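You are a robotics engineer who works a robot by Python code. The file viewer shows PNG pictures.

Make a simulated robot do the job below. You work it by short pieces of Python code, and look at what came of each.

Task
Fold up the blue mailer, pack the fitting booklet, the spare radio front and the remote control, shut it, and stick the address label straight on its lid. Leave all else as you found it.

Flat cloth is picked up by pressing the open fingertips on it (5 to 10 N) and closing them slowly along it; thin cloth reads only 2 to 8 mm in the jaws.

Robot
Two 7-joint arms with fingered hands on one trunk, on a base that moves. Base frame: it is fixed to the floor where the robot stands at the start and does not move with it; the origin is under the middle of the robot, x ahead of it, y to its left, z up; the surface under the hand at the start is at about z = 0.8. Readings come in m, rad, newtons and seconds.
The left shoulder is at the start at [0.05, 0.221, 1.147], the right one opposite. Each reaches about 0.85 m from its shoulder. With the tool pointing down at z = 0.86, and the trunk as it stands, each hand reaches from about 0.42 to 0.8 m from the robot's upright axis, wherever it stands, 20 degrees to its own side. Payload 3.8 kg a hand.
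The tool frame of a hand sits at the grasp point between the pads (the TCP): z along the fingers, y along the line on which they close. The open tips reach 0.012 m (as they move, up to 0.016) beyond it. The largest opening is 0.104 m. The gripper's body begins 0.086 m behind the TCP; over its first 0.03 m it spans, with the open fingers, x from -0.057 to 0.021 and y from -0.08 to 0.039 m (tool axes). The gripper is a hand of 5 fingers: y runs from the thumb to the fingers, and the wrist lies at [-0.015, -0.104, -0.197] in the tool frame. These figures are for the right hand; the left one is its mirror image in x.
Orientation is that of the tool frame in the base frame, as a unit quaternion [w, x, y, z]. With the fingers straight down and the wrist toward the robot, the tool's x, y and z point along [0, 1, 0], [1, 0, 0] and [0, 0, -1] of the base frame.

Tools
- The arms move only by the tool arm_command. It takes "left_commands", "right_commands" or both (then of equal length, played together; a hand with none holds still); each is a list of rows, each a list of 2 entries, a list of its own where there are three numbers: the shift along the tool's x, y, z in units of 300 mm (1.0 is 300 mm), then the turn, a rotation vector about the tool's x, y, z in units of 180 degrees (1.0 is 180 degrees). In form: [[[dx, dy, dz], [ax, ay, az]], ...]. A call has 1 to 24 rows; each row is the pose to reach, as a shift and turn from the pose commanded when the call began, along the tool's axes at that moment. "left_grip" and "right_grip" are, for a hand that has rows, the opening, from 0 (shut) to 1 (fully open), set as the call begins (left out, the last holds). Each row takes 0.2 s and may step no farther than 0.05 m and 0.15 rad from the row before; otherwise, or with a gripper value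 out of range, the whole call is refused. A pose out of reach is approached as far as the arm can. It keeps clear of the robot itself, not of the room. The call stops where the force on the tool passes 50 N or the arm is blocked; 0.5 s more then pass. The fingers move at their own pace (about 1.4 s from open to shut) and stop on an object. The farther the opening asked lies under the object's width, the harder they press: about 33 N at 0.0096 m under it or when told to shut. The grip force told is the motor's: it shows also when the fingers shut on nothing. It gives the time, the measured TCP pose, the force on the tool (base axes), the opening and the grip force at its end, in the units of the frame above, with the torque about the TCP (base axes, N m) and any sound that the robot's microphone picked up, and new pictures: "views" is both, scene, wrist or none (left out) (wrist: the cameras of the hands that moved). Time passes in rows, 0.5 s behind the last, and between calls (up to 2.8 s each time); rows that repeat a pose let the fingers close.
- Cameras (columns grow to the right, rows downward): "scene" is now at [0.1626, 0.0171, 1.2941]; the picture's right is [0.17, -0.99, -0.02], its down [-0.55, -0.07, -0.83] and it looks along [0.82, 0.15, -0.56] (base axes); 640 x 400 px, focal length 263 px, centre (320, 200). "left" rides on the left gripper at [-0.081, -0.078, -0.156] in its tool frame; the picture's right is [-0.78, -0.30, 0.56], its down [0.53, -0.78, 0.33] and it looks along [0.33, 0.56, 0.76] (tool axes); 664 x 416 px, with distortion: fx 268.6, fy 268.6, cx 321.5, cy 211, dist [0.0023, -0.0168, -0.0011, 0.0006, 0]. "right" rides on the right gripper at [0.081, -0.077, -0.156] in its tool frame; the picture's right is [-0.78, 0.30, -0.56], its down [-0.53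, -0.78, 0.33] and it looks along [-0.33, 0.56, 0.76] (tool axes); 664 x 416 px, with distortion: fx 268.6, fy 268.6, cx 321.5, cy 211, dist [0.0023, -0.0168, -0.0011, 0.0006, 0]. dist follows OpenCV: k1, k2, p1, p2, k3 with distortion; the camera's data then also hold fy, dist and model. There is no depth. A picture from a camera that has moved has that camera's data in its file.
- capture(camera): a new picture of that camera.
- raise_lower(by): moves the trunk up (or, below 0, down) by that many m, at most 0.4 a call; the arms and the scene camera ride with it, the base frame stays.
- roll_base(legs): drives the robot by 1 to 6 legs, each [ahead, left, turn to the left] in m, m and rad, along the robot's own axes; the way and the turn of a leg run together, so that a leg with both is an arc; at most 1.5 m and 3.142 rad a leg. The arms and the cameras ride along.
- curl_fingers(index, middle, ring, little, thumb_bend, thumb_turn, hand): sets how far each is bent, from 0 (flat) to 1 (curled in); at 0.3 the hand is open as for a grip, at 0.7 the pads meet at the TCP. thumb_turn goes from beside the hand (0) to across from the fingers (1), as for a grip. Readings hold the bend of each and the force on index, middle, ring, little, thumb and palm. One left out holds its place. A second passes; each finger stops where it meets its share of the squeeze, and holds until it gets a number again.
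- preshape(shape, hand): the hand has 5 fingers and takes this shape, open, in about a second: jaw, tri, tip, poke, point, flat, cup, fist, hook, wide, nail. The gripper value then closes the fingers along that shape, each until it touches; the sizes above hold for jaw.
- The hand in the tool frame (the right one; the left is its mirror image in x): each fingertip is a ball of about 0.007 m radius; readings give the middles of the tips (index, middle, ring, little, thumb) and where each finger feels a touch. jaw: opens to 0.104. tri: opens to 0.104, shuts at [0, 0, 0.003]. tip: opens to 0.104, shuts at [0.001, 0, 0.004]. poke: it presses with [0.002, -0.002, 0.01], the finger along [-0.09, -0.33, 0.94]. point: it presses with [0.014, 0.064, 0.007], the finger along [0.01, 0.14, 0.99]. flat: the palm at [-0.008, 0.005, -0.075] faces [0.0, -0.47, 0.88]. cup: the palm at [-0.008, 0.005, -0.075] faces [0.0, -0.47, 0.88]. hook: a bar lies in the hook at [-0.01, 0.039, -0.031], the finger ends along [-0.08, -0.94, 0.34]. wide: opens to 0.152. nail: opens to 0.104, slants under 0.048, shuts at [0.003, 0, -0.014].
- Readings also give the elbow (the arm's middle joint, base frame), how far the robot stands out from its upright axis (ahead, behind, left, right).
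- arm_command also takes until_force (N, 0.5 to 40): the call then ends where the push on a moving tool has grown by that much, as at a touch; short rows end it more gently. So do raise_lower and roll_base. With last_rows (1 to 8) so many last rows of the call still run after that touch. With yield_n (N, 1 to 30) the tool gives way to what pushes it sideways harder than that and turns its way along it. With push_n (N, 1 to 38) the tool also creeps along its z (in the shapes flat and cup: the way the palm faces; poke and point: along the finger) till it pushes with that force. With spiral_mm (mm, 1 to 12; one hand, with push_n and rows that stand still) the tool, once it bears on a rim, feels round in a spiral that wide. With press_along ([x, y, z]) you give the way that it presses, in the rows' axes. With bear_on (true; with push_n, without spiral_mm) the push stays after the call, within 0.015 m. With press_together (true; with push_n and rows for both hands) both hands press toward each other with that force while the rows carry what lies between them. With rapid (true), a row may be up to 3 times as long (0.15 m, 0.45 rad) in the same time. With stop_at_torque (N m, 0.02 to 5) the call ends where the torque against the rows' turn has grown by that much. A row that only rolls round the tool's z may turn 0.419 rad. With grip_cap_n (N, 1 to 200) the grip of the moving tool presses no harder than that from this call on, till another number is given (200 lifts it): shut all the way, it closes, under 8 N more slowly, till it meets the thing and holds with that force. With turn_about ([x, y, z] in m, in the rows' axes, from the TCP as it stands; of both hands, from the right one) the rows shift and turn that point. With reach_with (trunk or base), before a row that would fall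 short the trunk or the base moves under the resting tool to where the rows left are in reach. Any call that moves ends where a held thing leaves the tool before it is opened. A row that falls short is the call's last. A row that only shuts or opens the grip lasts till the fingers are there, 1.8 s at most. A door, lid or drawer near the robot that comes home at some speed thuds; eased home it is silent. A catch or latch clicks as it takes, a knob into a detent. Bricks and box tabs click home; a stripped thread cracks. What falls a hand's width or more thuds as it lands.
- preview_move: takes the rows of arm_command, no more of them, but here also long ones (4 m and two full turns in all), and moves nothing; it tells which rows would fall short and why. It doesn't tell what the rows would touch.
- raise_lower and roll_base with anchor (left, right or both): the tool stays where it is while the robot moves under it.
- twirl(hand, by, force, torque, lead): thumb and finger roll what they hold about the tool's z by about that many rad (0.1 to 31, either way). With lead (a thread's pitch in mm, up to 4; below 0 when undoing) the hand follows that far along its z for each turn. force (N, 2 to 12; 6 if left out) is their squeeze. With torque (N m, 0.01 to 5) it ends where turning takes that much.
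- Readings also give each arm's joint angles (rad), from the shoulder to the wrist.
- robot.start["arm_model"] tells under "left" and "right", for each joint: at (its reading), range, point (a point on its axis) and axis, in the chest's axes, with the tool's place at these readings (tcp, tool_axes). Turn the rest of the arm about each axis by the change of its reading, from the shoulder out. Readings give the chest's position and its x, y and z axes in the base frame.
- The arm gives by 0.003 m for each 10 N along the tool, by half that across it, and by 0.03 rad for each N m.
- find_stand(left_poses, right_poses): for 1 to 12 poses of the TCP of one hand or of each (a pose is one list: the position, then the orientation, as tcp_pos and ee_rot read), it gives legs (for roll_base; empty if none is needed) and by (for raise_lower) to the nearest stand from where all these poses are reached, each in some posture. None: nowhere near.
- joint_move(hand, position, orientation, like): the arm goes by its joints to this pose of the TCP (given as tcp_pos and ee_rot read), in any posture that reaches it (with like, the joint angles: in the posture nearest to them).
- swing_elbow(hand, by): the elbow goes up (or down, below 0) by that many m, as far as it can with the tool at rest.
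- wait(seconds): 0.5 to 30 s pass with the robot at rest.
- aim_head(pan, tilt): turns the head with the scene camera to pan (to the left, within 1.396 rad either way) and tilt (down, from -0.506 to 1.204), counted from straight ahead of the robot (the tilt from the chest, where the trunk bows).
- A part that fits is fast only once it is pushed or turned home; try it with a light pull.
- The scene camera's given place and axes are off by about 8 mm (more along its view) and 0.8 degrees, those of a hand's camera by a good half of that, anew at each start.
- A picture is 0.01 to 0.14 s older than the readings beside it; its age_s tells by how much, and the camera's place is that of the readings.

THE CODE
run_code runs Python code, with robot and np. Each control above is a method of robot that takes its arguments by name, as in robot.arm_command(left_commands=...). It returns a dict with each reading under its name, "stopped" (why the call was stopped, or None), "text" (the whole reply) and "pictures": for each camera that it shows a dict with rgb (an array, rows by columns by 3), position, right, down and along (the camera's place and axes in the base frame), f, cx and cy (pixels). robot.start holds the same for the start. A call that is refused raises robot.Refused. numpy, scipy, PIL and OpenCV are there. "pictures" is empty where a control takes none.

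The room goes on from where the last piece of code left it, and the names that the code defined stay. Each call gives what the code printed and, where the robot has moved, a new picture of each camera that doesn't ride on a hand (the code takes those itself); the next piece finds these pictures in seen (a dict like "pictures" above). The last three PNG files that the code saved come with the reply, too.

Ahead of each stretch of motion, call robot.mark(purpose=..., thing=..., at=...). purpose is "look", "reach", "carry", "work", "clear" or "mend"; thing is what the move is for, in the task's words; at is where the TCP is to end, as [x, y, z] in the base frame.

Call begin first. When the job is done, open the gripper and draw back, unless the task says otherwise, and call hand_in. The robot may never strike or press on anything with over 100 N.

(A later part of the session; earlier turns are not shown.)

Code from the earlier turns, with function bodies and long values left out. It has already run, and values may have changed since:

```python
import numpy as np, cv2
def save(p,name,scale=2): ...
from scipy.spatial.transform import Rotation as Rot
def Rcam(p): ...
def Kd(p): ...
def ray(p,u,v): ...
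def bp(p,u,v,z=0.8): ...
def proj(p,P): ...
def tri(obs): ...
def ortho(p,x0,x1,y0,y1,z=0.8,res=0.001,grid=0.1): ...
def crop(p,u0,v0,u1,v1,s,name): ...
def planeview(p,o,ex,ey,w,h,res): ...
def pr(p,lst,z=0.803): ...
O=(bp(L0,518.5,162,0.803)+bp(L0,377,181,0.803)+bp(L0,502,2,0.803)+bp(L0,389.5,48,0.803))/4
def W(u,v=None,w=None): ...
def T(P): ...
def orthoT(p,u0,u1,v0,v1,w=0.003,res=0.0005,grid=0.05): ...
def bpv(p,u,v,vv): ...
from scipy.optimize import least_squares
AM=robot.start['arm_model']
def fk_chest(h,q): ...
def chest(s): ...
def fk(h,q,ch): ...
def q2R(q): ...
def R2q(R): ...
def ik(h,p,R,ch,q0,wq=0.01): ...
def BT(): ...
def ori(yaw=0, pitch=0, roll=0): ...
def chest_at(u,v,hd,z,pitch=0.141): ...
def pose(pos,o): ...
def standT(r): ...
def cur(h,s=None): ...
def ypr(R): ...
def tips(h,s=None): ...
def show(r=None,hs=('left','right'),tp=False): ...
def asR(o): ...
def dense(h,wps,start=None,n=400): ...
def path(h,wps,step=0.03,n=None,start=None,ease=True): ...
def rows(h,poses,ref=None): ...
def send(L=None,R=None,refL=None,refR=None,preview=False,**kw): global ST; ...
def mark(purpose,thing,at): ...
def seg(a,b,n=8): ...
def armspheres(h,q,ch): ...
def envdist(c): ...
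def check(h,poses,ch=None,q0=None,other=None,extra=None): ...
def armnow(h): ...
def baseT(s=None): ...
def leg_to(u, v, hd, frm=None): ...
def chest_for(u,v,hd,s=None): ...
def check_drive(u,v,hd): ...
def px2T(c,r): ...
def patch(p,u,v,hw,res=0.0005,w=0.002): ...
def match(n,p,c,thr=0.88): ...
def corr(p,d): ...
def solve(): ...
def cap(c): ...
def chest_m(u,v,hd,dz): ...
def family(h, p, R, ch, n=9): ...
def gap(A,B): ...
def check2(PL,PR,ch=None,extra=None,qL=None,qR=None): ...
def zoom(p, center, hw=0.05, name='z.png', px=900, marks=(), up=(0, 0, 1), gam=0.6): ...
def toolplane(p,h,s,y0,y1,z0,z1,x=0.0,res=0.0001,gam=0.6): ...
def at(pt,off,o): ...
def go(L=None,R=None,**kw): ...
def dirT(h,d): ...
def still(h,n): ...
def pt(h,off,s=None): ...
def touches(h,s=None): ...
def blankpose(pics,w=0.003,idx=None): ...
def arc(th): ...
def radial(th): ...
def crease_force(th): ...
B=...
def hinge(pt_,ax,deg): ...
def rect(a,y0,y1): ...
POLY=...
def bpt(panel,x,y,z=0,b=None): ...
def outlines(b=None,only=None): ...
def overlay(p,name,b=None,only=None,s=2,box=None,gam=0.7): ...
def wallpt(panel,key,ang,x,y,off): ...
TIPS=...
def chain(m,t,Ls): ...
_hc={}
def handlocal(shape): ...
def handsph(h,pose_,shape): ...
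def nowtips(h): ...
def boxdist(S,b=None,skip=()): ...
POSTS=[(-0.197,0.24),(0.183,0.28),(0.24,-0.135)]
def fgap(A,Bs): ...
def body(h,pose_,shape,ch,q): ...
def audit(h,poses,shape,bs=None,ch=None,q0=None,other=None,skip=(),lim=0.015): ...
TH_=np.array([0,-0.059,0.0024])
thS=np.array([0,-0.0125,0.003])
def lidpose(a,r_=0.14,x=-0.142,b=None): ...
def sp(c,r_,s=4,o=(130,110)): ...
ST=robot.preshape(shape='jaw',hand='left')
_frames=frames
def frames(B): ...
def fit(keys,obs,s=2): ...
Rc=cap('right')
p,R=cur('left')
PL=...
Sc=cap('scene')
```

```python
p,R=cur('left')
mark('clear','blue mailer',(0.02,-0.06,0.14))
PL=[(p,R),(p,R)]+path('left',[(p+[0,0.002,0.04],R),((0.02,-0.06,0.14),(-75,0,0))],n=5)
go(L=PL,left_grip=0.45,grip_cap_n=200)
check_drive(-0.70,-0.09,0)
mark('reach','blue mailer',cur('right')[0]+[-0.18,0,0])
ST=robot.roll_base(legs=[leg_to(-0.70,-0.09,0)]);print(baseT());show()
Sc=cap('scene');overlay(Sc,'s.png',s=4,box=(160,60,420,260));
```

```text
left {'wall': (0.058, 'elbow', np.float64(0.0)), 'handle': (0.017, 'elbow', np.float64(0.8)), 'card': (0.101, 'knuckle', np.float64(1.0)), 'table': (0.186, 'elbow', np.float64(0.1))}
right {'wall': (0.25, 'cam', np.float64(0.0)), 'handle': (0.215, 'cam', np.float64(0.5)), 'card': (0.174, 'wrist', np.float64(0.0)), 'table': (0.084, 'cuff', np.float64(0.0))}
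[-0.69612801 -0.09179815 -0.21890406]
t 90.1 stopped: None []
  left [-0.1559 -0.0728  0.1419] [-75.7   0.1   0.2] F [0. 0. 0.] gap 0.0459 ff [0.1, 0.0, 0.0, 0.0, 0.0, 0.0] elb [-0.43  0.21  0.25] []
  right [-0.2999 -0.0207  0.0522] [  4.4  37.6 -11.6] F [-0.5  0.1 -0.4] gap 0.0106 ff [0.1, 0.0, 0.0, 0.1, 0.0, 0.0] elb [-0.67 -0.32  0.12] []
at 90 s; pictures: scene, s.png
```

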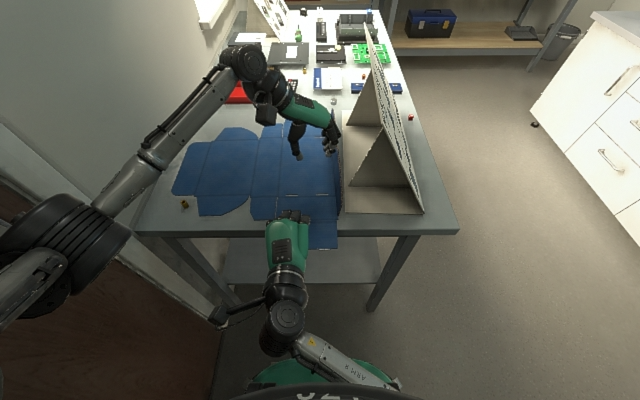

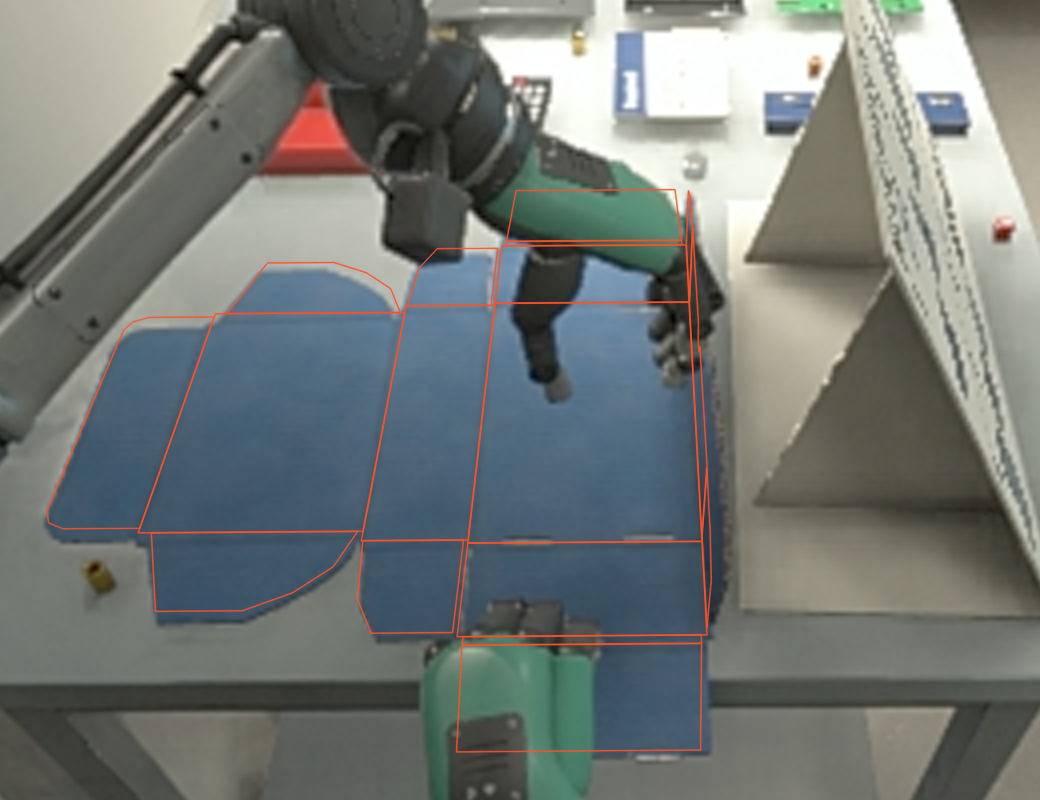

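```python
from scipy.ndimage import map_coordinates
def blueness(p):
    a=p['rgb'].astype(float);return cv2.GaussianBlur((a[...,2]-np.maximum(a[...,0],a[...,1]))/(a.sum(2)+30),(0,0),0.6)
def robotmask(p):
    m=np.zeros(p['rgb'].shape[:2],np.uint8)
    for h in ('left','right'):
        for c,r_,n in [s for s in armnow(h) if s[2] in ('upper','elbow','fore','wrist')]+handsph(h,cur(h),nowtips(h)):
            d=(W(c)-p['position'])@p['along'];D=np.linalg.norm(W(c)-p['position'])
            if d<0.03 or D<r_+0.015: continue
            uv=proj(p,W(c))[0]
            if uv[0]>-5000: cv2.circle(m,(int(uv[0]),int(uv[1])),int((r_+0.004)*p['f']/d)+1,1,-1)
    return m
def autofit(keys,pics,only=None,rng=(8,4,3),verbose=True):
    data=[(p,blueness(p),robotmask(p)) for p in pics]
    samp=[]
    for k,v in POLY.items():
        if only and k not in only: continue
        for a,b_ in zip(v,v[1:]+v[:1]):
            a=np.array(a);b_=np.array(b_);L=np.linalg.norm(b_-a)
            for t in (np.arange(max(1,int(L/0.01)))+0.5)/max(1,int(L/0.01)): samp.append((k,a+(b_-a)*t,(b_-a)/L))
    def pts(b,ss,dt=0):
        F=frames(b);return O+np.array([(F[k]@np.r_[q+dt*d,0,1])[:3] for k,q,d in ss])@BT().T
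    x0=np.array([B[k] for k in keys]);sc=np.array([0.001 if k in ('u','v','w') else 1 for k in keys])
    for rg in rng:
        M=[]
        for p,bl,mk in data:
            a=proj(p,pts(B,samp));t=proj(p,pts(B,samp,0.001))-a;n=np.stack([-t[:,1],t[:,0]],1);n/=np.linalg.norm(n,axis=1)[:,None]+1e-9
            ss=[];tg=[];ns=[];g=np.arange(-rg-1.5,rg+1.6,0.25)
            for i in range(len(samp)):
                if not(3<a[i,0]<bl.shape[1]-4 and 3<a[i,1]<bl.shape[0]-4) or mk[int(a[i,1]),int(a[i,0])]: continue
                q=a[i]+g[:,None]*n[i];v=map_coordinates(bl,[q[:,1],q[:,0]],order=1,mode='nearest');d=abs(v[12:]-v[:-12]);j=d.argmax()
                if d[j]<0.05 or j in (0,len(d)-1) or min(v[j],v[j+12])>0.035: continue
                ss.append(samp[i]);tg.append(q[j+6]);ns.append(n[i])
            if ss: M.append((p,ss,np.array(tg),np.array(ns)))
        def f(x):
            b=dict(B);b.update(zip(keys,x));return np.concatenate([((proj(p,pts(b,ss))-tg)*ns).sum(1) for p,ss,tg,ns in M]+[(x-x0)/sc*0.03])
        r=least_squares(f,[B[k] for k in keys],x_scale=sc,loss='cauchy',f_scale=1.0);B.update(zip(keys,map(float,r.x)))
    if verbose: print({k:round(B[k],4 if k in ('u','v','w') else 1) for k in keys},'n',[len(m[1]) for m in M],'med',np.median(abs(r.fun)).round(2))
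B.update(u=-0.052,v=-0.054,yaw=1.2,front=80)
Lc=cap('left');Rc=cap('right')
autofit(['u','v','yaw','front'],[Sc,Lc,Rc])
overlay(Lc,'l.png');
```

```text
{'u': -0.0496, 'v': -0.0512, 'yaw': 1.4, 'front': 84.9} n [121, 53, 138] med 0.48
at 90 s; pictures: l.png
```

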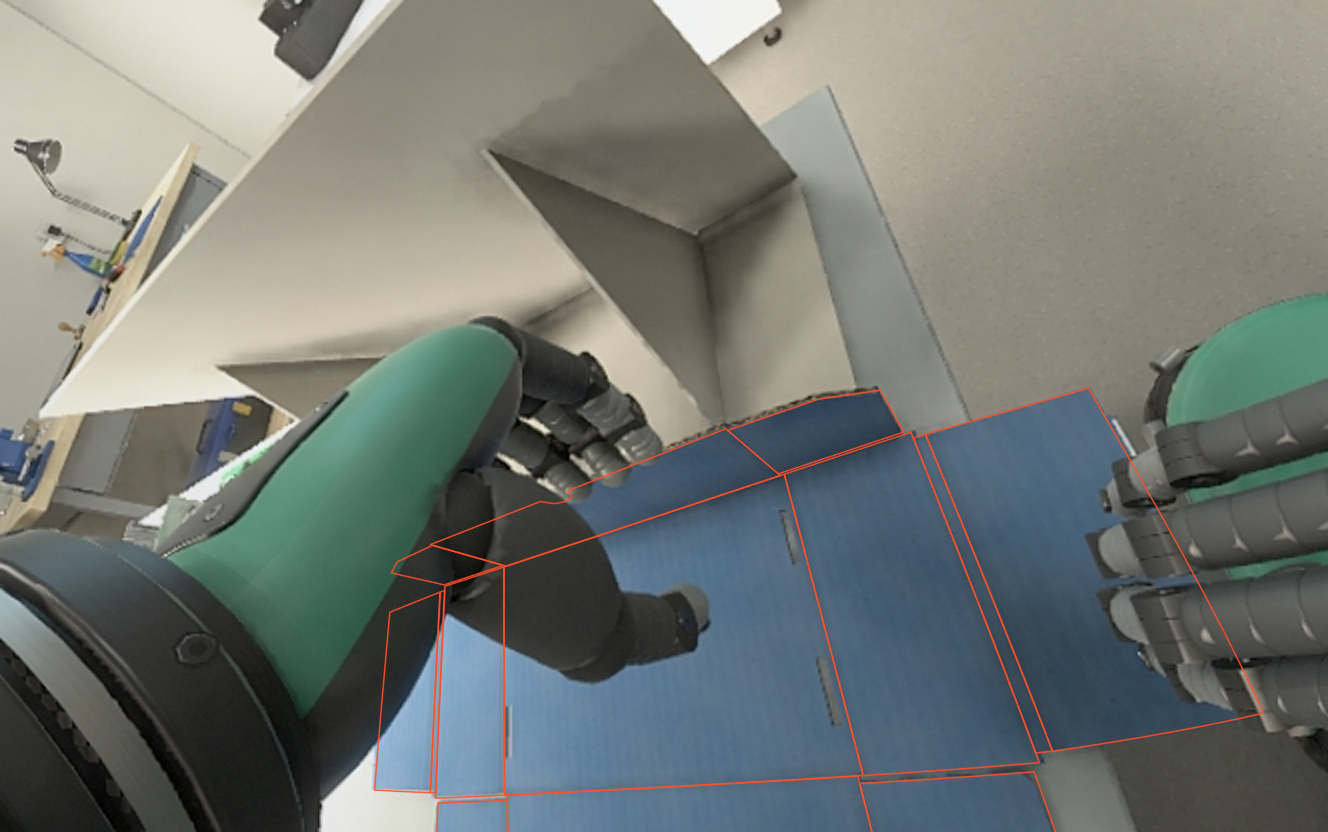

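```python
oE=(30,72,0)
PR=path('right',[((-0.335,-0.07,0.05),(22,55,0)),((-0.342,-0.088,0.012),oE),((-0.33,-0.083,0.002),oE),((-0.293,-0.062,0.002),oE)],n=13)
PL=path('left',[((-0.19,-0.01,0.17),(-40,20,0)),((-0.22,0.08,0.14),(-10,50,0)),at((-0.255,0.15,0.03),TH_,(0,68,0))],n=13)
hj=np.array(TIPS['jaw'])*0.5+np.array(TIPS['shut'])*0.5
audit('right',PR,hj);audit('left',PL,'prong');check2(PL,PR);send(L=PL,R=PR,preview=True);
```

```text
right ikerr 0.000 {} q [ 0.29  0.5  -1.31  1.46 -2.08 -1.03  2.52]
left ikerr 0.000 {'wall': (-0.005, 'elbow', 5), 'handle': (-0.064, 'elbow', 3)} q [-0.42  0.06  0.06  1.91  0.    0.42  0.09]
left ikerr 0.000 {'wall': (-0.005, 'elbow', 5), 'handle': (-0.064, 'elbow', 3)} q [-0.42  0.06  0.06  1.91  0.    0.42  0.09]
right ikerr 0.000 {} q [ 0.29  0.5  -1.31  1.46 -2.08 -1.03  2.52]
arms gap (0.132, 'elbow', 'cam', 0)
right hand would fall short: row 9, 10, 11, 12 (row 9: the arm would meet the robot's body; short by 0.003 m and 0.017 rad; another posture of the arm reaches the last pose; with reach_with the robot looks for a place from which the rows are in reach)
left fingertips at the last pose, as now bent (base frame): [[0.579, 0.236, 0.912], [0.587, 0.25, 0.911], [0.594, 0.265, 0.913], [0.592, 0.283, 0.92], [0.561, 0.252, 0.855]]
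right fingertips at the last pose, as now bent (base frame): [[0.418, 0.102, 0.811], [0.418, 0.085, 0.811], [0.414, 0.069, 0.814], [0.403, 0.053, 0.819], [0.409, 0.096, 0.788]]
at 90 s; pictures: scene
```

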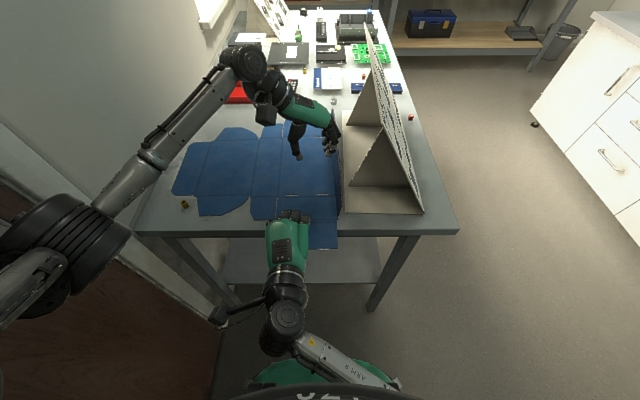

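```python
ch=chest(ST);print(ST['left_joint angles'],ST['right_joint angles'])
fam=family('left',*cur('left'),ch)
for q in fam: print(q.round(2),T(fk('left',q,ch)[2][3]).round(2))
PL=path('left',[((-0.19,-0.03,0.16),(-35,15,0)),((-0.225,0.04,0.12),(-5,45,0)),at((-0.255,0.15,0.03),TH_,(0,68,0))],n=13)
for q in fam[4:7]: audit('left',PL,'prong',q0=q)
for yw in (40,50):
    oE=(yw,72,0)
    PR=path('right',[((-0.325,-0.08,0.055),(yw-10,50,0)),((-0.335,-0.11,0.012),oE),((-0.325,-0.10,0.002),oE),((-0.293,-0.066,0.002),oE)],n=13)
    audit('right',PR,hj);r=send(R=PR,preview=True)
```

```text
[0.979, 0.354, -0.77, 1.415, 1.208, -1.365, -0.627] [0.016, 0.106, -1.044, 1.868, -1.176, -1.101, 1.018]
[ 1.52  0.56 -1.6   1.41  1.83 -0.89 -0.6 ] [-0.4   0.26  0.38]
[ 1.35  0.55 -1.35  1.41  1.64 -1.02 -0.57] [-0.41  0.26  0.34]
[ 1.18  0.49 -1.1   1.41  1.46 -1.16 -0.58] [-0.42  0.25  0.3 ]
[ 1.03  0.4  -0.85  1.41  1.28 -1.31 -0.61] [-0.43  0.22  0.27]
[ 0.89  0.25 -0.6   1.41  1.06 -1.47 -0.68] [-0.44  0.19  0.23]
[ 0.79  0.06 -0.35  1.41  0.81 -1.63 -0.79] [-0.45  0.14  0.21]
[ 0.74 -0.17 -0.1   1.41  0.52 -1.76 -0.96] [-0.46  0.08  0.2 ]
[ 0.74 -0.37  0.12  1.41  0.25 -1.83 -1.13] [-0.47  0.03  0.21]
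[ 0.74 -0.37  0.12  1.41  0.25 -1.83 -1.13] [-0.47  0.03  0.21]
left ikerr 0.000 {'handle': (0.0, 'elbow', 3)} q [-0.41 -0.03  0.12  1.91 -0.25  0.43  0.29]
left ikerr 0.000 {} q [-0.42  0.1   0.04  1.91  0.1   0.42  0.01]
left ikerr 0.000 {} q [-0.42  0.22 -0.03  1.91  0.42  0.45 -0.25]
right ikerr 0.000 {} q [ 0.34  0.57 -1.32  1.45 -2.24 -0.96  2.76]
every row is in reach
right fingertips at the last pose, as now bent (base frame): [[0.415, 0.099, 0.812], [0.417, 0.083, 0.812], [0.417, 0.066, 0.814], [0.408, 0.049, 0.819], [0.407, 0.092, 0.788]]
right ikerr 0.000 {} q [ 0.47  0.6  -1.41  1.4  -2.35 -0.97  2.97]
every row is in reach
right fingertips at the last pose, as now bent (base frame): [[0.413, 0.1, 0.812], [0.419, 0.084, 0.812], [0.421, 0.068, 0.814], [0.416, 0.049, 0.819], [0.407, 0.092, 0.788]]
at 90 s; pictures: scene
```

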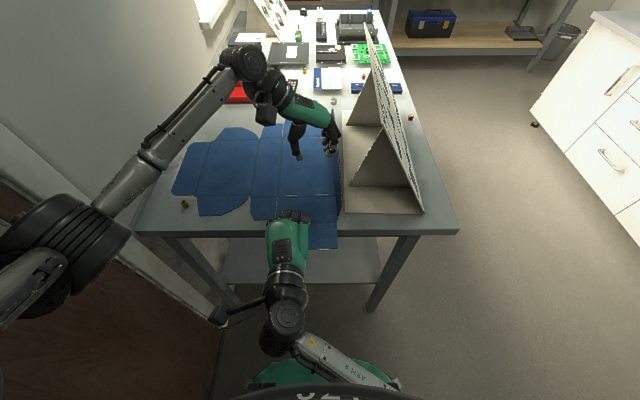

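```python
mark('reach','blue mailer',(-0.293,-0.066,0.002))
ST=robot.swing_elbow(hand='left',by=-0.04);show(hs=['left'])
ST=robot.curl_fingers(hand='left',index=0.95,middle=0.95,ring=0.95,little=0.95,thumb_bend=0.3,thumb_turn=0.97);print(ST['left_fingertips'])
oE=(40,72,0)
PRa=path('right',[((-0.325,-0.08,0.058),(30,50,0)),((-0.338,-0.11,0.014),oE)],n=8)
PLa=path('left',[((-0.19,-0.05,0.15),(-35,15,0)),((-0.225,-0.0,0.14),(-5,45,0))],n=10)
audit('left',PLa,nowtips('left'));check2(PLa,PRa)
go(L=PLa,R=PRa,right_grip=0.45);show();print(ST['left_joint angles'],ST['right_joint angles'])
```

```text
t 91.0 stopped: None []
  left [-0.1571 -0.0736  0.1397] [-75.8   0.3   0.2] F [-0.2 -0.   1. ] gap 0.0459 ff [0.0, 0.0, 0.1, 0.0, 0.1, 0.1] elb [-0.45  0.16  0.22] []
[[-0.0043, -0.0143, -0.0156], [0.0098, -0.0171, -0.0261], [0.0239, -0.0187, -0.0281], [0.0341, -0.0137, -0.0295], [-0.0046, -0.0605, 0.0015]]
left ikerr 0.000 {'handle': (0.048, 'elbow', 1)} q [-0.33 -0.11 -0.28  2.25 -0.38 -0.45  0.15]
left ikerr 0.000 {'handle': (0.048, 'elbow', 1)} q [-0.33 -0.11 -0.28  2.25 -0.38 -0.45  0.15]
right ikerr 0.000 {} q [ 0.27  0.75 -1.33  1.63 -2.23 -1.02  2.72]
arms gap (0.065, 'elbow', 'cam', 0)
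Traceback (most recent call last):
  File "code57", line 9, in <module>
    go(L=PLa,R=PRa,right_grip=0.45);show();print(ST['left_joint angles'],ST['right_joint angles'])
    ~~^^^^^^^^^^^^^^^^^^^^^^^^^^^^^
  File "code21", line 17, in go
    return send(L=L,R=R,**kw)
  File "code10", line 47, in send
    ST=robot.arm_command(**kw);return ST
Refused: row 2 steps farther than a row can; nothing moved
at 92 s; pictures: scene
```

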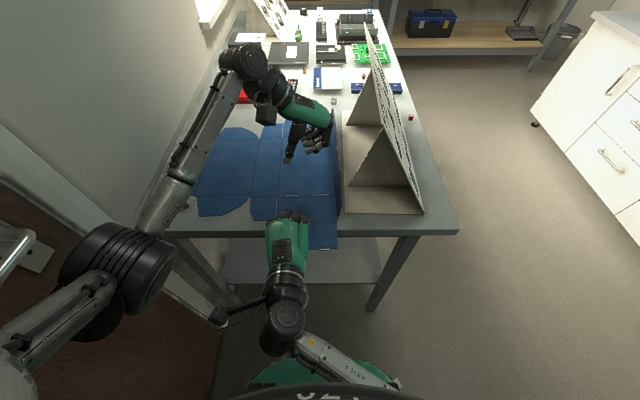

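```python
_path=path
def okstep(h,P_,start=None):
    P_=[start or cur(h)]+P_
    return all(np.linalg.norm(b[0]-a[0])<0.047 and Rot.from_matrix(a[1].T@b[1]).magnitude()<0.143 for a,b in zip(P_,P_[1:]))
def path(h,wps,step=0.03,n=None,start=None,ease=True):
    P_=_path(h,wps,step,n,start,ease)
    while not okstep(h,P_,start): P_=_path(h,wps,step,len(P_)+1,start,ease)
    return P_
def both(wl,wr,n=None,step=0.03):
    n=max(len(path('left',wl,step,n)),len(path('right',wr,step,n)));return path('left',wl,n=n),path('right',wr,n=n)
ST=robot.curl_fingers(hand='left',index=0.0,middle=0.0,ring=0.0,little=0.0);print(ST['left_fingertips'])
PLa,PRa=both([((-0.19,-0.04,0.155),(-35,15,0)),((-0.225,0.0,0.14),(-5,45,0))],[((-0.325,-0.08,0.058),(30,50,0)),((-0.338,-0.11,0.014),oE)],n=10)
audit('left',PLa,nowtips('left'));print(len(PLa),tips('left').round(3))
```

```text
[[-0.0074, 0.046, 0.0043], [0.0106, 0.0363, 0.0053], [0.027, 0.0331, 0.0018], [0.0425, 0.0359, -0.0129], [-0.0046, -0.0605, 0.0015]]
left ikerr 0.000 {'handle': (0.044, 'elbow', 2)} q [-0.33 -0.12 -0.28  2.25 -0.37 -0.45  0.14]
12 [[-0.153 -0.12   0.135]
 [-0.138 -0.106  0.134]
 [-0.123 -0.099  0.138]
 [-0.107 -0.098  0.153]
 [-0.176 -0.016  0.138]]
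at 94 s; pictures: scene
```

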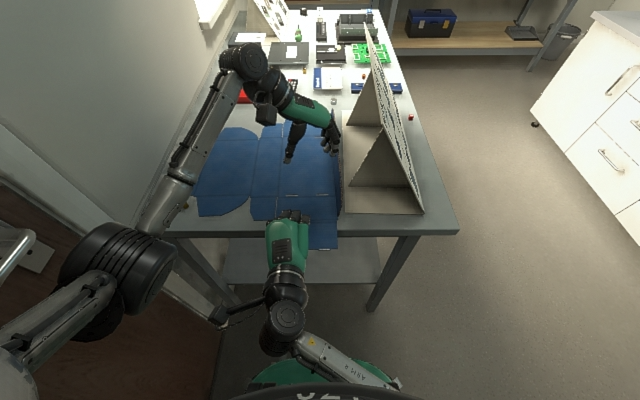

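```python
go(L=PLa,R=PRa,right_grip=0.45);show();print(ST['left_joint angles'],ST['right_joint angles'],ST['left_fingertips'])
TIPS['prong']=nowtips('left').tolist();_hc.pop('prong',None);TH_=np.array(ST['left_fingertips'][4])
PLb,PRb=both([((-0.235,0.09,0.11),(0,62,0)),at((-0.258,0.148,0.035),TH_,(0,68,0))],[((-0.326,-0.10,0.003),oE),((-0.294,-0.066,0.002),oE)],n=7)
audit('left',PLb,'prong');audit('right',PRb,nowtips('right'));send(L=PLb,R=PRb,preview=True);
```

```text
t 96.6 stopped: None []
  left [-0.2253 -0.0008  0.1407] [-5.3 45.   0. ] F [-0.2  0.3 -0.3] gap 0.1431 ff [0.1, 0.1, 0.1, 0.1, 0.0, 0.0] elb [-0.73  0.16  0.13] []
  right [-0.3375 -0.1098  0.0141] [40.  72.2  0.2] F [-0.5 -0.5  0.1] gap 0.0469 ff [0.1, 0.1, 0.1, 0.1, 0.0, 0.0] elb [-0.63 -0.49  0.18] []
[-0.248, 0.126, -0.374, 2.253, -0.597, -0.559, 0.559] [0.194, 0.735, -1.237, 1.627, -2.304, -0.984, 2.763] [[-0.0121, 0.096, -0.0241], [0.0113, 0.1054, -0.019], [0.0319, 0.0965, -0.0248], [0.0539, 0.0784, -0.0382], [-0.0046, -0.0605, 0.0015]]
left ikerr 0.000 {} q [-0.39 -0.17  0.21  1.93 -0.62  0.47  0.58]
right ikerr 0.000 {} q [ 0.29  0.55 -1.24  1.44 -2.31 -0.93  2.79]
every row is in reach
left fingertips at the last pose, as now bent (base frame): [[0.575, 0.234, 0.99], [0.594, 0.25, 0.997], [0.598, 0.272, 0.991], [0.592, 0.301, 0.978], [0.549, 0.258, 0.835]]
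right fingertips at the last pose, as now bent (base frame): [[0.419, 0.101, 0.829], [0.422, 0.084, 0.83], [0.421, 0.067, 0.832], [0.413, 0.05, 0.837], [0.401, 0.092, 0.772]]
at 97 s; pictures: scene
```

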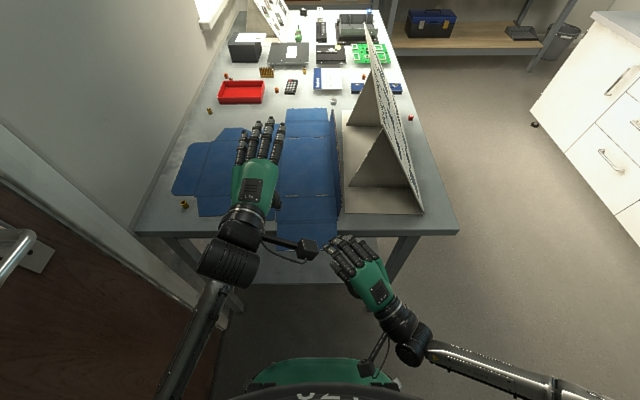

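```python
mark('reach','blue mailer',PRb[-1][0])
go(L=PLb,R=PRb);show()
mark('work','blue mailer',PRb[-1][0]+[0.006,0,0.075])
send(R=still('right',3),right_grip=0.0,grip_cap_n=12);show(hs=['right'])
p,R=cur('right')
go(R=path('right',[(p+[0.002,0,0.04],R),(p+[0.008,0,0.075],R)],n=6));show(hs=['right'])
Lc=cap('left');Sc=cap('scene');save(Lc,'l.png')
B.update(w=0.03,ty=7,s1N=0)
autofit(['u','v','w','yaw','tx','ty','back'],[Sc,Lc],only=['base','back','lid','tuck','wN','wF','eBN','eBF','eFN'],rng=(14,8,4,3))
overlay(Lc,'l.png');overlay(Sc,'s.png',s=4,box=(160,80,420,290));
```

```text
t 99.1 stopped: stopped in row 7 (left hand): the arm was blocked; the commanded pose is now the measured one []
  left [-0.235   0.1263  0.1003] [ 0.1 66.2 -0.8] F [-0.3 -0.4  0.1] gap 0.1438 ff [0.1, 0.1, 0.0, 0.1, 0.1, 0.0] elb [-0.73  0.3   0.18] []
  right [-0.3008 -0.074   0.0013] [40.  71.8 -0.1] F [-0.3  0.5  0.2] gap 0.0469 ff [0.0, 0.0, 0.0, 0.1, 0.0, 0.0] elb [-0.6  -0.45  0.16] []
t 101.8 stopped: None []
  right [-0.3005 -0.0745  0.0026] [40.  71.9 -0.2] F [ 1.8 -0.7  2.1] gap 0.0022 ff [5.4, 4.8, 2.1, 0.1, 10.4, 0.0] elb [-0.6  -0.45  0.16] [('right_mean force', [0.14, -0.02, 0.54]), ('right_touch', [[0.0051, 0.0029, 0.0051], [-0.0113, 0.0027, 0.0055], [-0.0275, 0.0008, 0.0025], None, [-0.0002, -0.001, 0.0011]])]
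t 104.1 stopped: None []
  right [-0.2939 -0.0742  0.0755] [40.  71.9 -0.1] F [-0.2  0.3 -0.5] gap 0.002 ff [6.0, 2.7, 0.4, 0.0, 9.7, 0.1] elb [-0.61 -0.48  0.18] [('right_touch', [[0.0061, 0.0026, 0.0044], [-0.0101, 0.0016, 0.0041], [-0.0259, -0.0022, 0.0003], None, [0.0003, -0.0015, 0.0024]])]
{'u': -0.0513, 'v': -0.0507, 'w': 0.0342, 'yaw': 1.3, 'tx': -2.4, 'ty': 7.2, 'back': -0.2} n [78, 145] med 0.57
at 104 s; hardest press of base, trunk or arm so far: 44 N; pictures: scene, l.png, s.png
```

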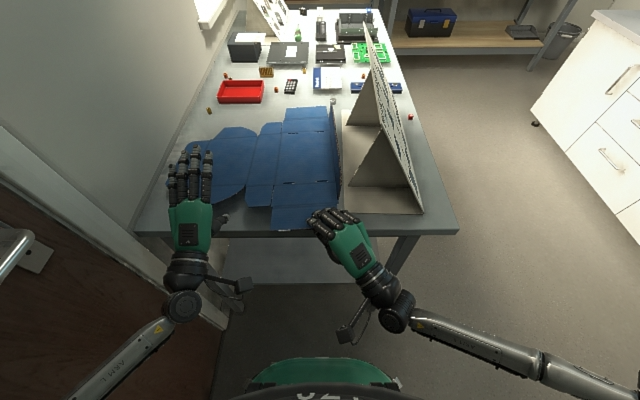

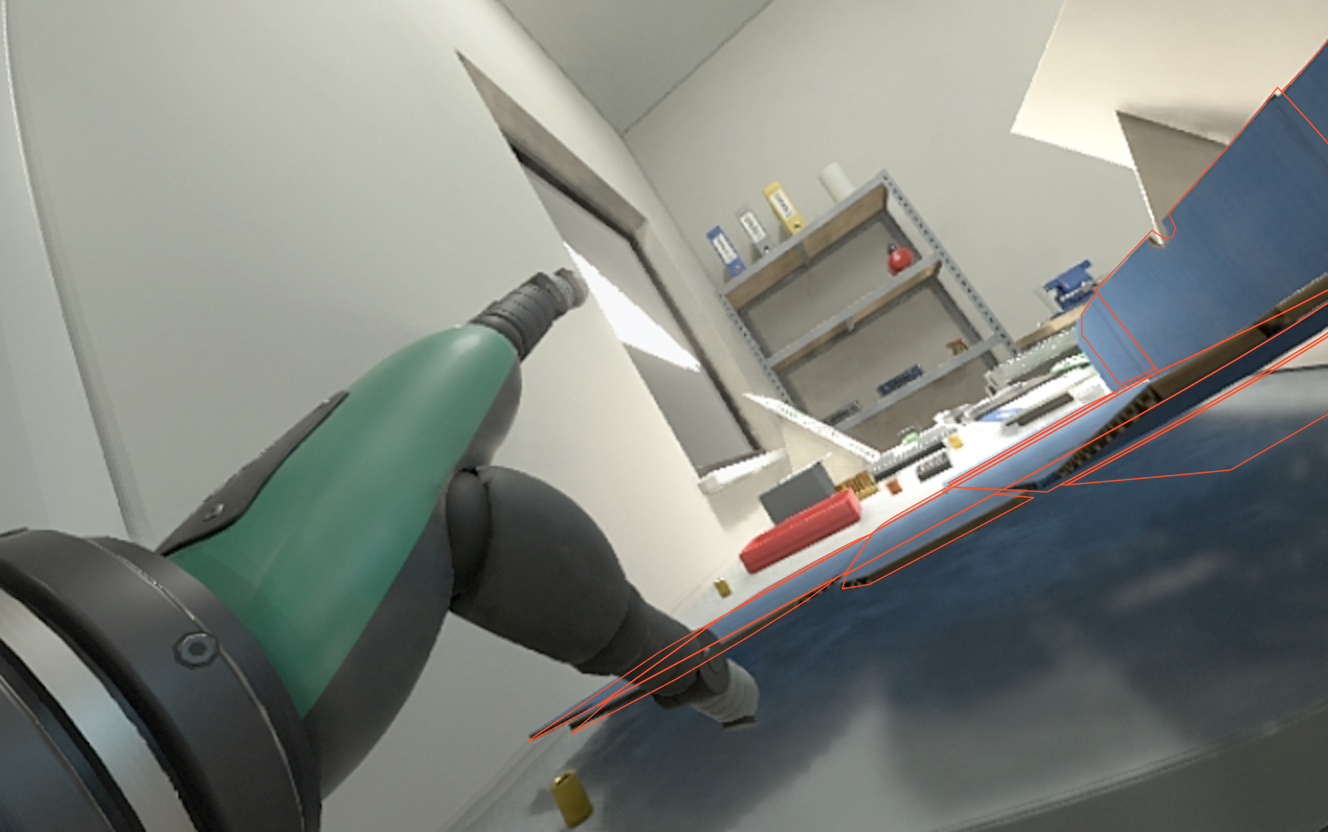

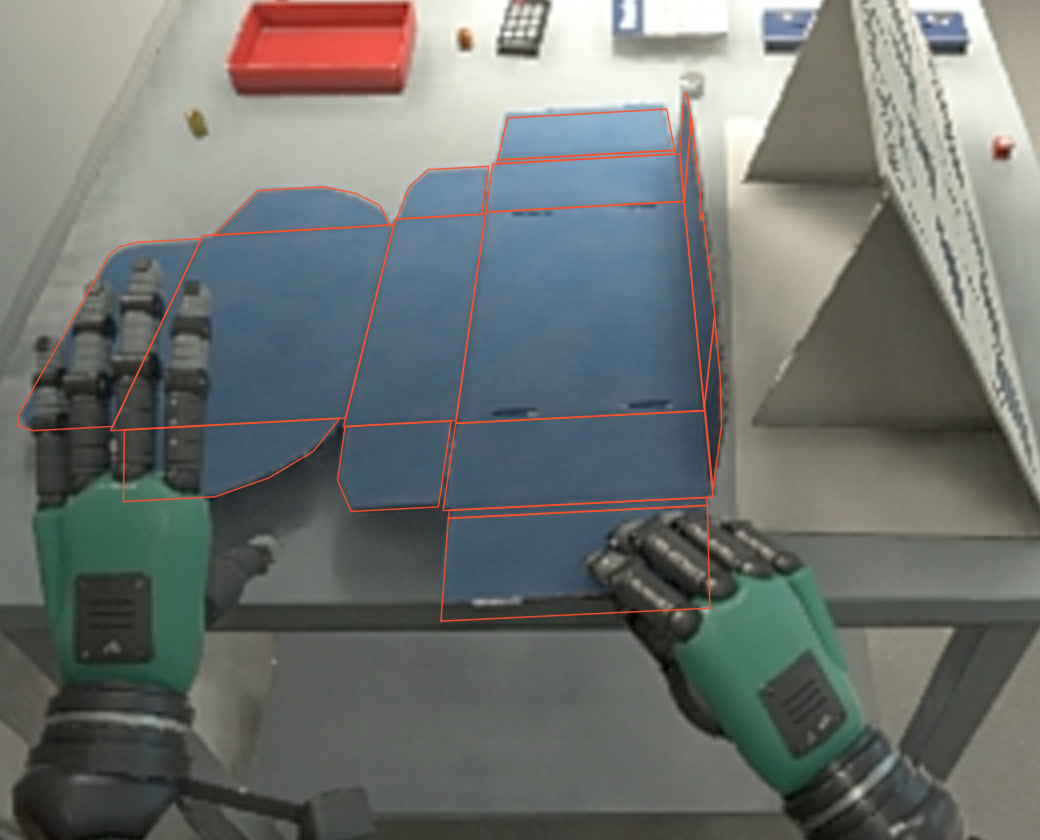

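```python
print(ST['left_joint angles'],ST['right_joint angles'])
_go=go
def go(L=None,R=None,**kw):
    r=_go(L=L,R=R,**kw)
    if r['stopped'] and not ('until_force' in kw and 'as much as was asked' in r['stopped']): show();raise RuntimeError(r['stopped'])
    return r
mark('mend','blue mailer',cur('left')[0])
ST=robot.swing_elbow(hand='left',by=-0.05);show(hs=['left']);print(ST['left_joint angles'])
print('wing',bpt('wN',-0.168,0.215),bpt('wN',-0.14,0.215),'thumb',tips('left')[4])
```

```text
[-0.318, 0.66, -0.38, 1.997, -1.822, -0.723, 2.238] [0.262, 0.703, -1.168, 1.784, -2.173, -0.766, 2.634]
t 105.6 stopped: None []
  left [-0.237   0.1287  0.1005] [ 0.1 66.  -0.9] F [-0.3  0.2  0. ] gap 0.143 ff [0.1, 0.1, 0.1, 0.1, 0.0, 0.0] elb [-0.78  0.18  0.14] []
[-0.438, 0.164, -0.052, 2.002, -2.669, -0.349, 2.793]
wing [-0.22279845  0.16116475  0.04770204] [-0.19502363  0.1616401   0.04419016] thumb [-0.26016837  0.12325885  0.04468254]
at 106 s; hardest press of base, trunk or arm so far: 44 N; pictures: scene
```

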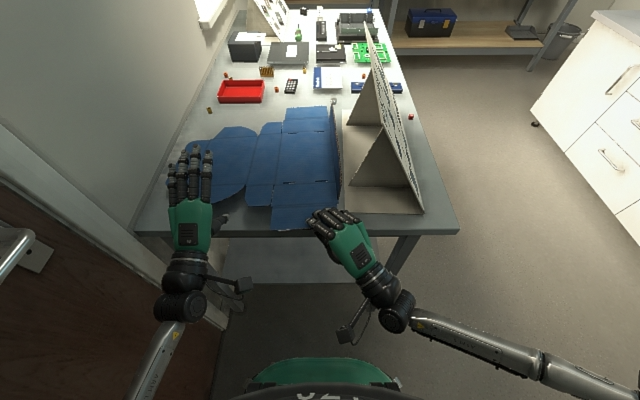

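```python
def jac(h,q,ch):
    p,R,pts,ax=fk(h,q,ch);return p,R,np.vstack([np.cross(ax,p-pts).T,ax.T])
def emu(h,q,poses,ch,k=0.0,qref=None,Wt=None,sub=4,lam=1e-3):
    q=np.array(q,float);lo,hi=np.array(AM[h]['range']).T;out=[]
    p0,R0_,_=jac(h,q,ch);prev=(T(p0),BT().T@R0_);Wi=np.diag(1/np.array(Wt if Wt is not None else np.ones(7),float))
    for ps in poses:
        for s in range(1,sub+1):
            tp=W(prev[0]+(ps[0]-prev[0])*s/sub);tR=BT()@Rot.from_rotvec(Rot.from_matrix(ps[1]@prev[1].T).as_rotvec()*s/sub).as_matrix()@prev[1]
            for it in range(3):
                p,R,J=jac(h,q,ch);e=np.r_[tp-p,Rot.from_matrix(tR@R.T).as_rotvec()]
                Jp=Wi@J.T@np.linalg.inv(J@Wi@J.T+lam**2*np.eye(6));dq=Jp@e
                if it==0 and k: dq+=(np.eye(7)-Jp@J)@(k*((qref if qref is not None else (lo+hi)/2)-q))
                q=np.clip(q+dq,lo,hi)
        prev=ps;out.append(q.copy())
    return out
ch=chest(ST);q0=[-0.248,0.126,-0.374,2.253,-0.597,-0.559,0.559]
print('seen',[-0.318,0.66,-0.38,1.997,-1.822,-0.723,2.238],len(PLb))
for nm,kw in [('min',{}),('mid.01',dict(k=0.01)),('mid.03',dict(k=0.03)),('home.02',dict(k=0.02,qref=np.array(AM['left']['at']))),('home.1',dict(k=0.1,qref=np.array(AM['left']['at']))),('W',dict(Wt=[4,4,4,4,1,1,1]))]:
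    a=emu('left',q0,PLb[:6],ch,**kw)[-1]
    b=emu('right',[0.016,0.106,-1.044,1.868,-1.176,-1.101,1.018],PRa,ch,**{**kw,**({'qref':np.array(AM['right']['at'])} if 'qref' in kw else {})})[-1]
    print(nm,a.round(2),b.round(2))
print('seen right',[0.194,0.735,-1.237,1.627,-2.304,-0.984,2.763])
```

```text
seen [-0.318, 0.66, -0.38, 1.997, -1.822, -0.723, 2.238] 7
min [-0.4  -0.22  0.19  1.98 -0.75  0.43  0.66] [ 0.21  0.74 -1.25  1.63 -2.29 -0.99  2.75]
mid.01 [-0.41 -0.16  0.16  1.98 -0.61  0.4   0.55] [ 0.26  0.75 -1.32  1.63 -2.24 -1.01  2.73]
mid.03 [-0.42 -0.08  0.11  1.98 -0.39  0.36  0.38] [ 0.34  0.76 -1.43  1.63 -2.16 -1.06  2.69]
home.02 [-0.42 -0.13  0.14  1.98 -0.53  0.38  0.49] [ 0.4   0.77 -1.5   1.63 -2.11 -1.09  2.67]
home.1 [-0.43  0.    0.06  1.98 -0.13  0.34  0.16] [ 0.61  0.75 -1.78  1.63 -1.94 -1.21  2.6 ]
W [-0.39 -0.28  0.23  1.98 -0.87  0.47  0.75] [ 0.04  0.68 -1.02  1.63 -2.49 -0.9   2.87]
seen right [0.194, 0.735, -1.237, 1.627, -2.304, -0.984, 2.763]
at 106 s; hardest press of base, trunk or arm so far: 44 N; pictures: none, as the robot has not moved
```

```python
def audit(h,poses,shape,bs=None,ch=None,q0=None,other=None,skip=(),lim=0.015):
    ch=ch or chest(ST);q=np.array(ST[h+'_joint angles'] if q0 is None else q0);worst={};emax=0
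    Q=emu(h,q,poses,ch,sub=2);lo,hi=np.array(AM[h]['range']).T
    for i,(ps,q) in enumerate(zip(poses,Q)):
        a,A,_,_=fk(h,q,ch);emax=max(emax,np.linalg.norm(T(a)-ps[0]))
        S=[s for s in armspheres(h,q,ch) if s[2] in ('upper','elbow','fore','wrist')]+handsph(h,ps,shape)
        D=boxdist(S,bs[i] if isinstance(bs,list) else bs,skip)
        for c,r_,n in S:
            ds=envdist(c);ds['post']=min(np.linalg.norm([c[0]-a,c[1]-b_,max(0,c[2]-0.02)]) for a,b_ in POSTS)-0.006
            for k,d in ds.items():
                if k not in D or d-r_<D[k][0]: D[k]=(round(float(d-r_),3),n)
        if other is not None: D['other']=fgap(S,other[i] if isinstance(other,dict) else other)
        for k,v in D.items():
            if k not in worst or v[0]<worst[k][0]: worst[k]=v+(i,)
    Q=np.array(Q);m=np.minimum(Q-lo,hi-Q).min(0)
    print(h,'err %.3f'%emax,{k:v for k,v in worst.items() if v[0]<(lim if k in POLY or k=='table' else 0.05)},'min|j6| %.2f'%abs(Q[:,5]).min(),'limit j%d %.2f'%(m.argmin()+1,m.min()),'q',q.round(2));return S,q
def now(h): return [s for s in armnow(h) if s[2] in ('upper','elbow','fore','wrist')]+handsph(h,cur(h),nowtips(h))
oT=(12,62,0)
PLi=path('left',[at((-0.247,0.13,0.024),TH_,oT),at((-0.19,0.142,0.021),TH_,oT)],n=6)
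SL,qL=audit('left',PLi,'prong',other=now('right'),lim=0.02)
B2=dict(B,w=0,tx=0,ty=0,back=0)
def lidpose(a):
    b=dict(B2,back=a);f=np.clip((a-80)/40,0,1);r_=np.interp(a,[10,60,100,135],[0.12,0.135,0.15,0.165])
    return at(bpt('lid',-0.138,0.075+r_,-0.010,b),TH_,(12-32*f,62-17*f,0)),b
LP=[lidpose(a) for a in range(12,139,7)]
oH=(45,36,0)
PRh=path('right',[((-0.296,-0.074,0.035),oE),((-0.30,-0.074,0.003),oE)],n=5)
PRh2=path('right',[((-0.335,-0.105,0.003),oE),((-0.335,-0.105,0.05),(42,60,0)),at((-0.275,-0.085,0.035),thS,oH),at((-0.254,-0.075,0.0115),thS,oH)],start=PRh[-1])
SR,qR=audit('right',PRh+PRh2,hj,B2,other=SL,skip=('s2N',))
SR=[s for s in SR if s[2] in ('upper','elbow','fore')]+handsph('right',PRh2[-1],'shut')
audit('left',[l[0] for l in LP],'prong',[l[1] for l in LP],q0=qL,other=SR,skip=('thumbtip',))
print({k:v for k,v in boxdist(SR,dict(B2,back=135)).items() if v[0]<0.02})
```

```text
left err 0.000 {'s2N': (-0.001, 'cam', 5), 'wN': (0.004, 'thumb', 5), 'table': (0.012, 'thumbtip', 5)} min|j6| 0.25 limit j5 0.15 q [-0.18 -0.13  0.06  1.78 -2.71 -0.25  2.59]
right err 0.000 {'s1N': (0.014, 'thumbtip', 14), 'table': (-0.006, 'thumbtip', 14)} min|j6| 0.21 limit j7 0.22 q [ 0.62  0.76 -1.29  1.86 -0.57 -0.3   1.39]
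left err 0.014 {'tuck': (0.006, 'f0tip', 11), 'wN': (-0.01, 'thumb', 7), 'table': (0.008, 'thumbtip', 0), 'other': (0.026, 'thumb', 'mcp', 18)} min|j6| 0.00 limit j2 0.00 q [-0.02 -0.4  -0.19  1.95 -2.86  0.58  2.5 ]
{'sN': (0.008, 'thumbtip'), 's1N': (0.004, 'thumbtip'), 's2N': (0.0, 'thumbtip'), 'wN': (0.013, 'f2')}
at 106 s; hardest press of base, trunk or arm so far: 44 N; pictures: none, as the robot has not moved
```

```python
def swung(h,q,dv,ch=None,axis=1):
    ch=ch or chest(ST);q=np.array(q,float);e0=T(fk(h,q,ch)[2][3]);p0,R0_,_=jac(h,q,ch);sg=None
    for i in range(600):
        p,R,J=jac(h,q,ch);n=np.linalg.svd(J)[2][-1];de=T(fk(h,q+1e-3*n,ch)[2][3])-T(fk(h,q,ch)[2][3])
        q=q+0.01*n*np.sign(de[axis]*dv)+np.linalg.pinv(J)@np.r_[p0-p,Rot.from_matrix(R0_@R.T).as_rotvec()]
        if abs(T(fk(h,q,ch)[2][3])[axis]-e0[axis])>=abs(dv): break
    return q,T(fk(h,q,ch)[2][3])
oT=(10,60,0)
PLi=path('left',[at((-0.247,0.13,0.024),TH_,oT),at((-0.19,0.142,0.02),TH_,oT)],n=6)
def lidpose(a):
    b=dict(B2,back=a);f=np.clip((a-90)/35,0,1);r_=np.interp(a,[10,60,100,135],[0.12,0.15,0.16,0.168])
    return at(bpt('lid',-0.14,0.075+r_,-0.010,b),TH_,(np.interp(a,[10,60,90,135],[10,4,0,-12]),np.interp(a,[10,55,90,135],[60,64,64,45]),0)),b
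LP=[lidpose(a) for a in range(12,139,7)]
for dv in (0.04,0.07):
    q,e=swung('left',ST['left_joint angles'],dv);print('elbow',e.round(3),q.round(2))
    SL,qL=audit('left',PLi,'prong',q0=q,other=now('right'),lim=0.02);print(T(fk('left',qL,ch)[2][3]).round(2))
    audit('left',[l[0] for l in LP],'prong',[l[1] for l in LP],q0=qL,other=SR,skip=('thumbtip',))
```

```text
elbow [-0.774  0.219  0.152] [-0.42  0.32 -0.14  2.   -2.3  -0.43  2.51]
left err 0.000 {'s2N': (0.006, 'cam', 5), 'wN': (0.003, 'thumb', 5), 'table': (0.011, 'thumbtip', 5)} min|j6| 0.24 limit j2 0.40 q [-0.18  0.   -0.01  1.8  -2.26 -0.24  2.25]
[-0.71  0.13  0.12]
left err 0.039 {'wN': (-0.009, 'thumb', 0), 'table': (0.008, 'thumbtip', 0), 'other': (0.023, 'thumb', 'mcp', 18)} min|j6| 0.02 limit j2 0.00 q [-0.11 -0.4  -0.18  1.97 -2.86  0.5   2.46]
elbow [-0.763  0.248  0.159] [-0.4   0.43 -0.21  2.   -2.1  -0.52  2.37]
left err 0.000 {'s2N': (0.006, 'cam', 5), 'wN': (0.003, 'thumb', 5), 'table': (0.011, 'thumbtip', 5)} min|j6| 0.33 limit j4 0.52 q [-0.17  0.12 -0.09  1.8  -1.97 -0.33  2.05]
[-0.71  0.16  0.12]
left err 0.039 {'wN': (-0.009, 'thumb', 0), 'table': (0.008, 'thumbtip', 0), 'other': (0.023, 'thumb', 'mcp', 18)} min|j6| 0.04 limit j2 0.00 q [-0.11 -0.4  -0.18  1.97 -2.86  0.5   2.46]
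at 106 s; hardest press of base, trunk or arm so far: 44 N; pictures: none, as the robot has not moved
```

```python
mark('reach','blue mailer',PLi[-1][0])
ST=robot.swing_elbow(hand='left',by=0.015);show(hs=['left']);print(ST['left_joint angles'])
PLi=path('left',[at((-0.247,0.13,0.024),TH_,oT),at((-0.19,0.142,0.02),TH_,oT)],n=6)
go(L=PLi);show();print(ST['left_joint angles'],tips('left')[4])
q,e=swung('left',ST['left_joint angles'],0.24-T(ST['left_elbow'])[1]);print(e)
def lidpose(a):
    b=dict(B2,back=a);r_=np.interp(a,[10,60,100,135],[0.12,0.15,0.16,0.168])
    return at(bpt('lid',-0.14,0.075+r_,-0.010,b),TH_,(np.interp(a,[10,60,90,135],[10,10,5,-5]),np.interp(a,[10,55,90,135],[60,62,60,42]),0)),b
LP=[lidpose(a) for a in range(12,139,7)]
audit('left',[l[0] for l in LP],'prong',[l[1] for l in LP],q0=q,other=SR,skip=('thumbtip',))
save(cap('left'),'l.png')
```

```text
t 106.7 stopped: None []
  left [-0.2369  0.129   0.1003] [-0.  66.2 -1. ] F [-0.2  1.1  0.6] gap 0.143 ff [0.1, 0.0, 0.0, 0.1, 0.0, 0.0] elb [-0.76  0.24  0.16] []
[-0.408, 0.396, -0.187, 1.997, -2.155, -0.496, 2.41]
t 108.3 stopped: None []
  left [-0.1613  0.1511  0.0718] [10.  60.1  0.4] F [-0.1 -1.4 -0.6] gap 0.1435 ff [0.0, 0.0, 0.0, 0.1, 0.3, 0.1] elb [-0.7   0.19  0.13] [('left_touch', [None, None, None, None, [-0.0032, -0.0419, -0.0253]])]
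  right [-0.2951 -0.0711  0.0759] [39.9 71.9 -0.2] F [ 0.5  0.4 -0.1] gap 0.0006 ff [6.3, 3.0, 0.4, 0.1, 9.8, 0.1] elb [-0.61 -0.48  0.17] [('right_touch', [[0.0064, 0.0026, 0.004], [-0.0092, 0.0015, 0.0034], [-0.0252, -0.0024, 0.0007], None, [-0.0006, -0.0013, 0.0024]])]
[-0.161, 0.218, -0.166, 1.798, -1.827, -0.422, 1.976] [-0.18899857  0.14194768  0.01857328]
[-0.68462876  0.24326531  0.13898738]
left err 0.000 {'wN': (-0.009, 'thumb', 0), 'wall': (0.047, 'elbow', 0), 'table': (0.008, 'thumbtip', 0), 'other': (0.023, 'thumb', 'mcp', 18)} min|j6| 0.59 limit j4 0.35 q [ 0.28  0.12 -0.68  1.93 -0.65 -0.91  0.8 ]
at 108 s; hardest press of base, trunk or arm so far: 44 N; pictures: scene, l.png
```

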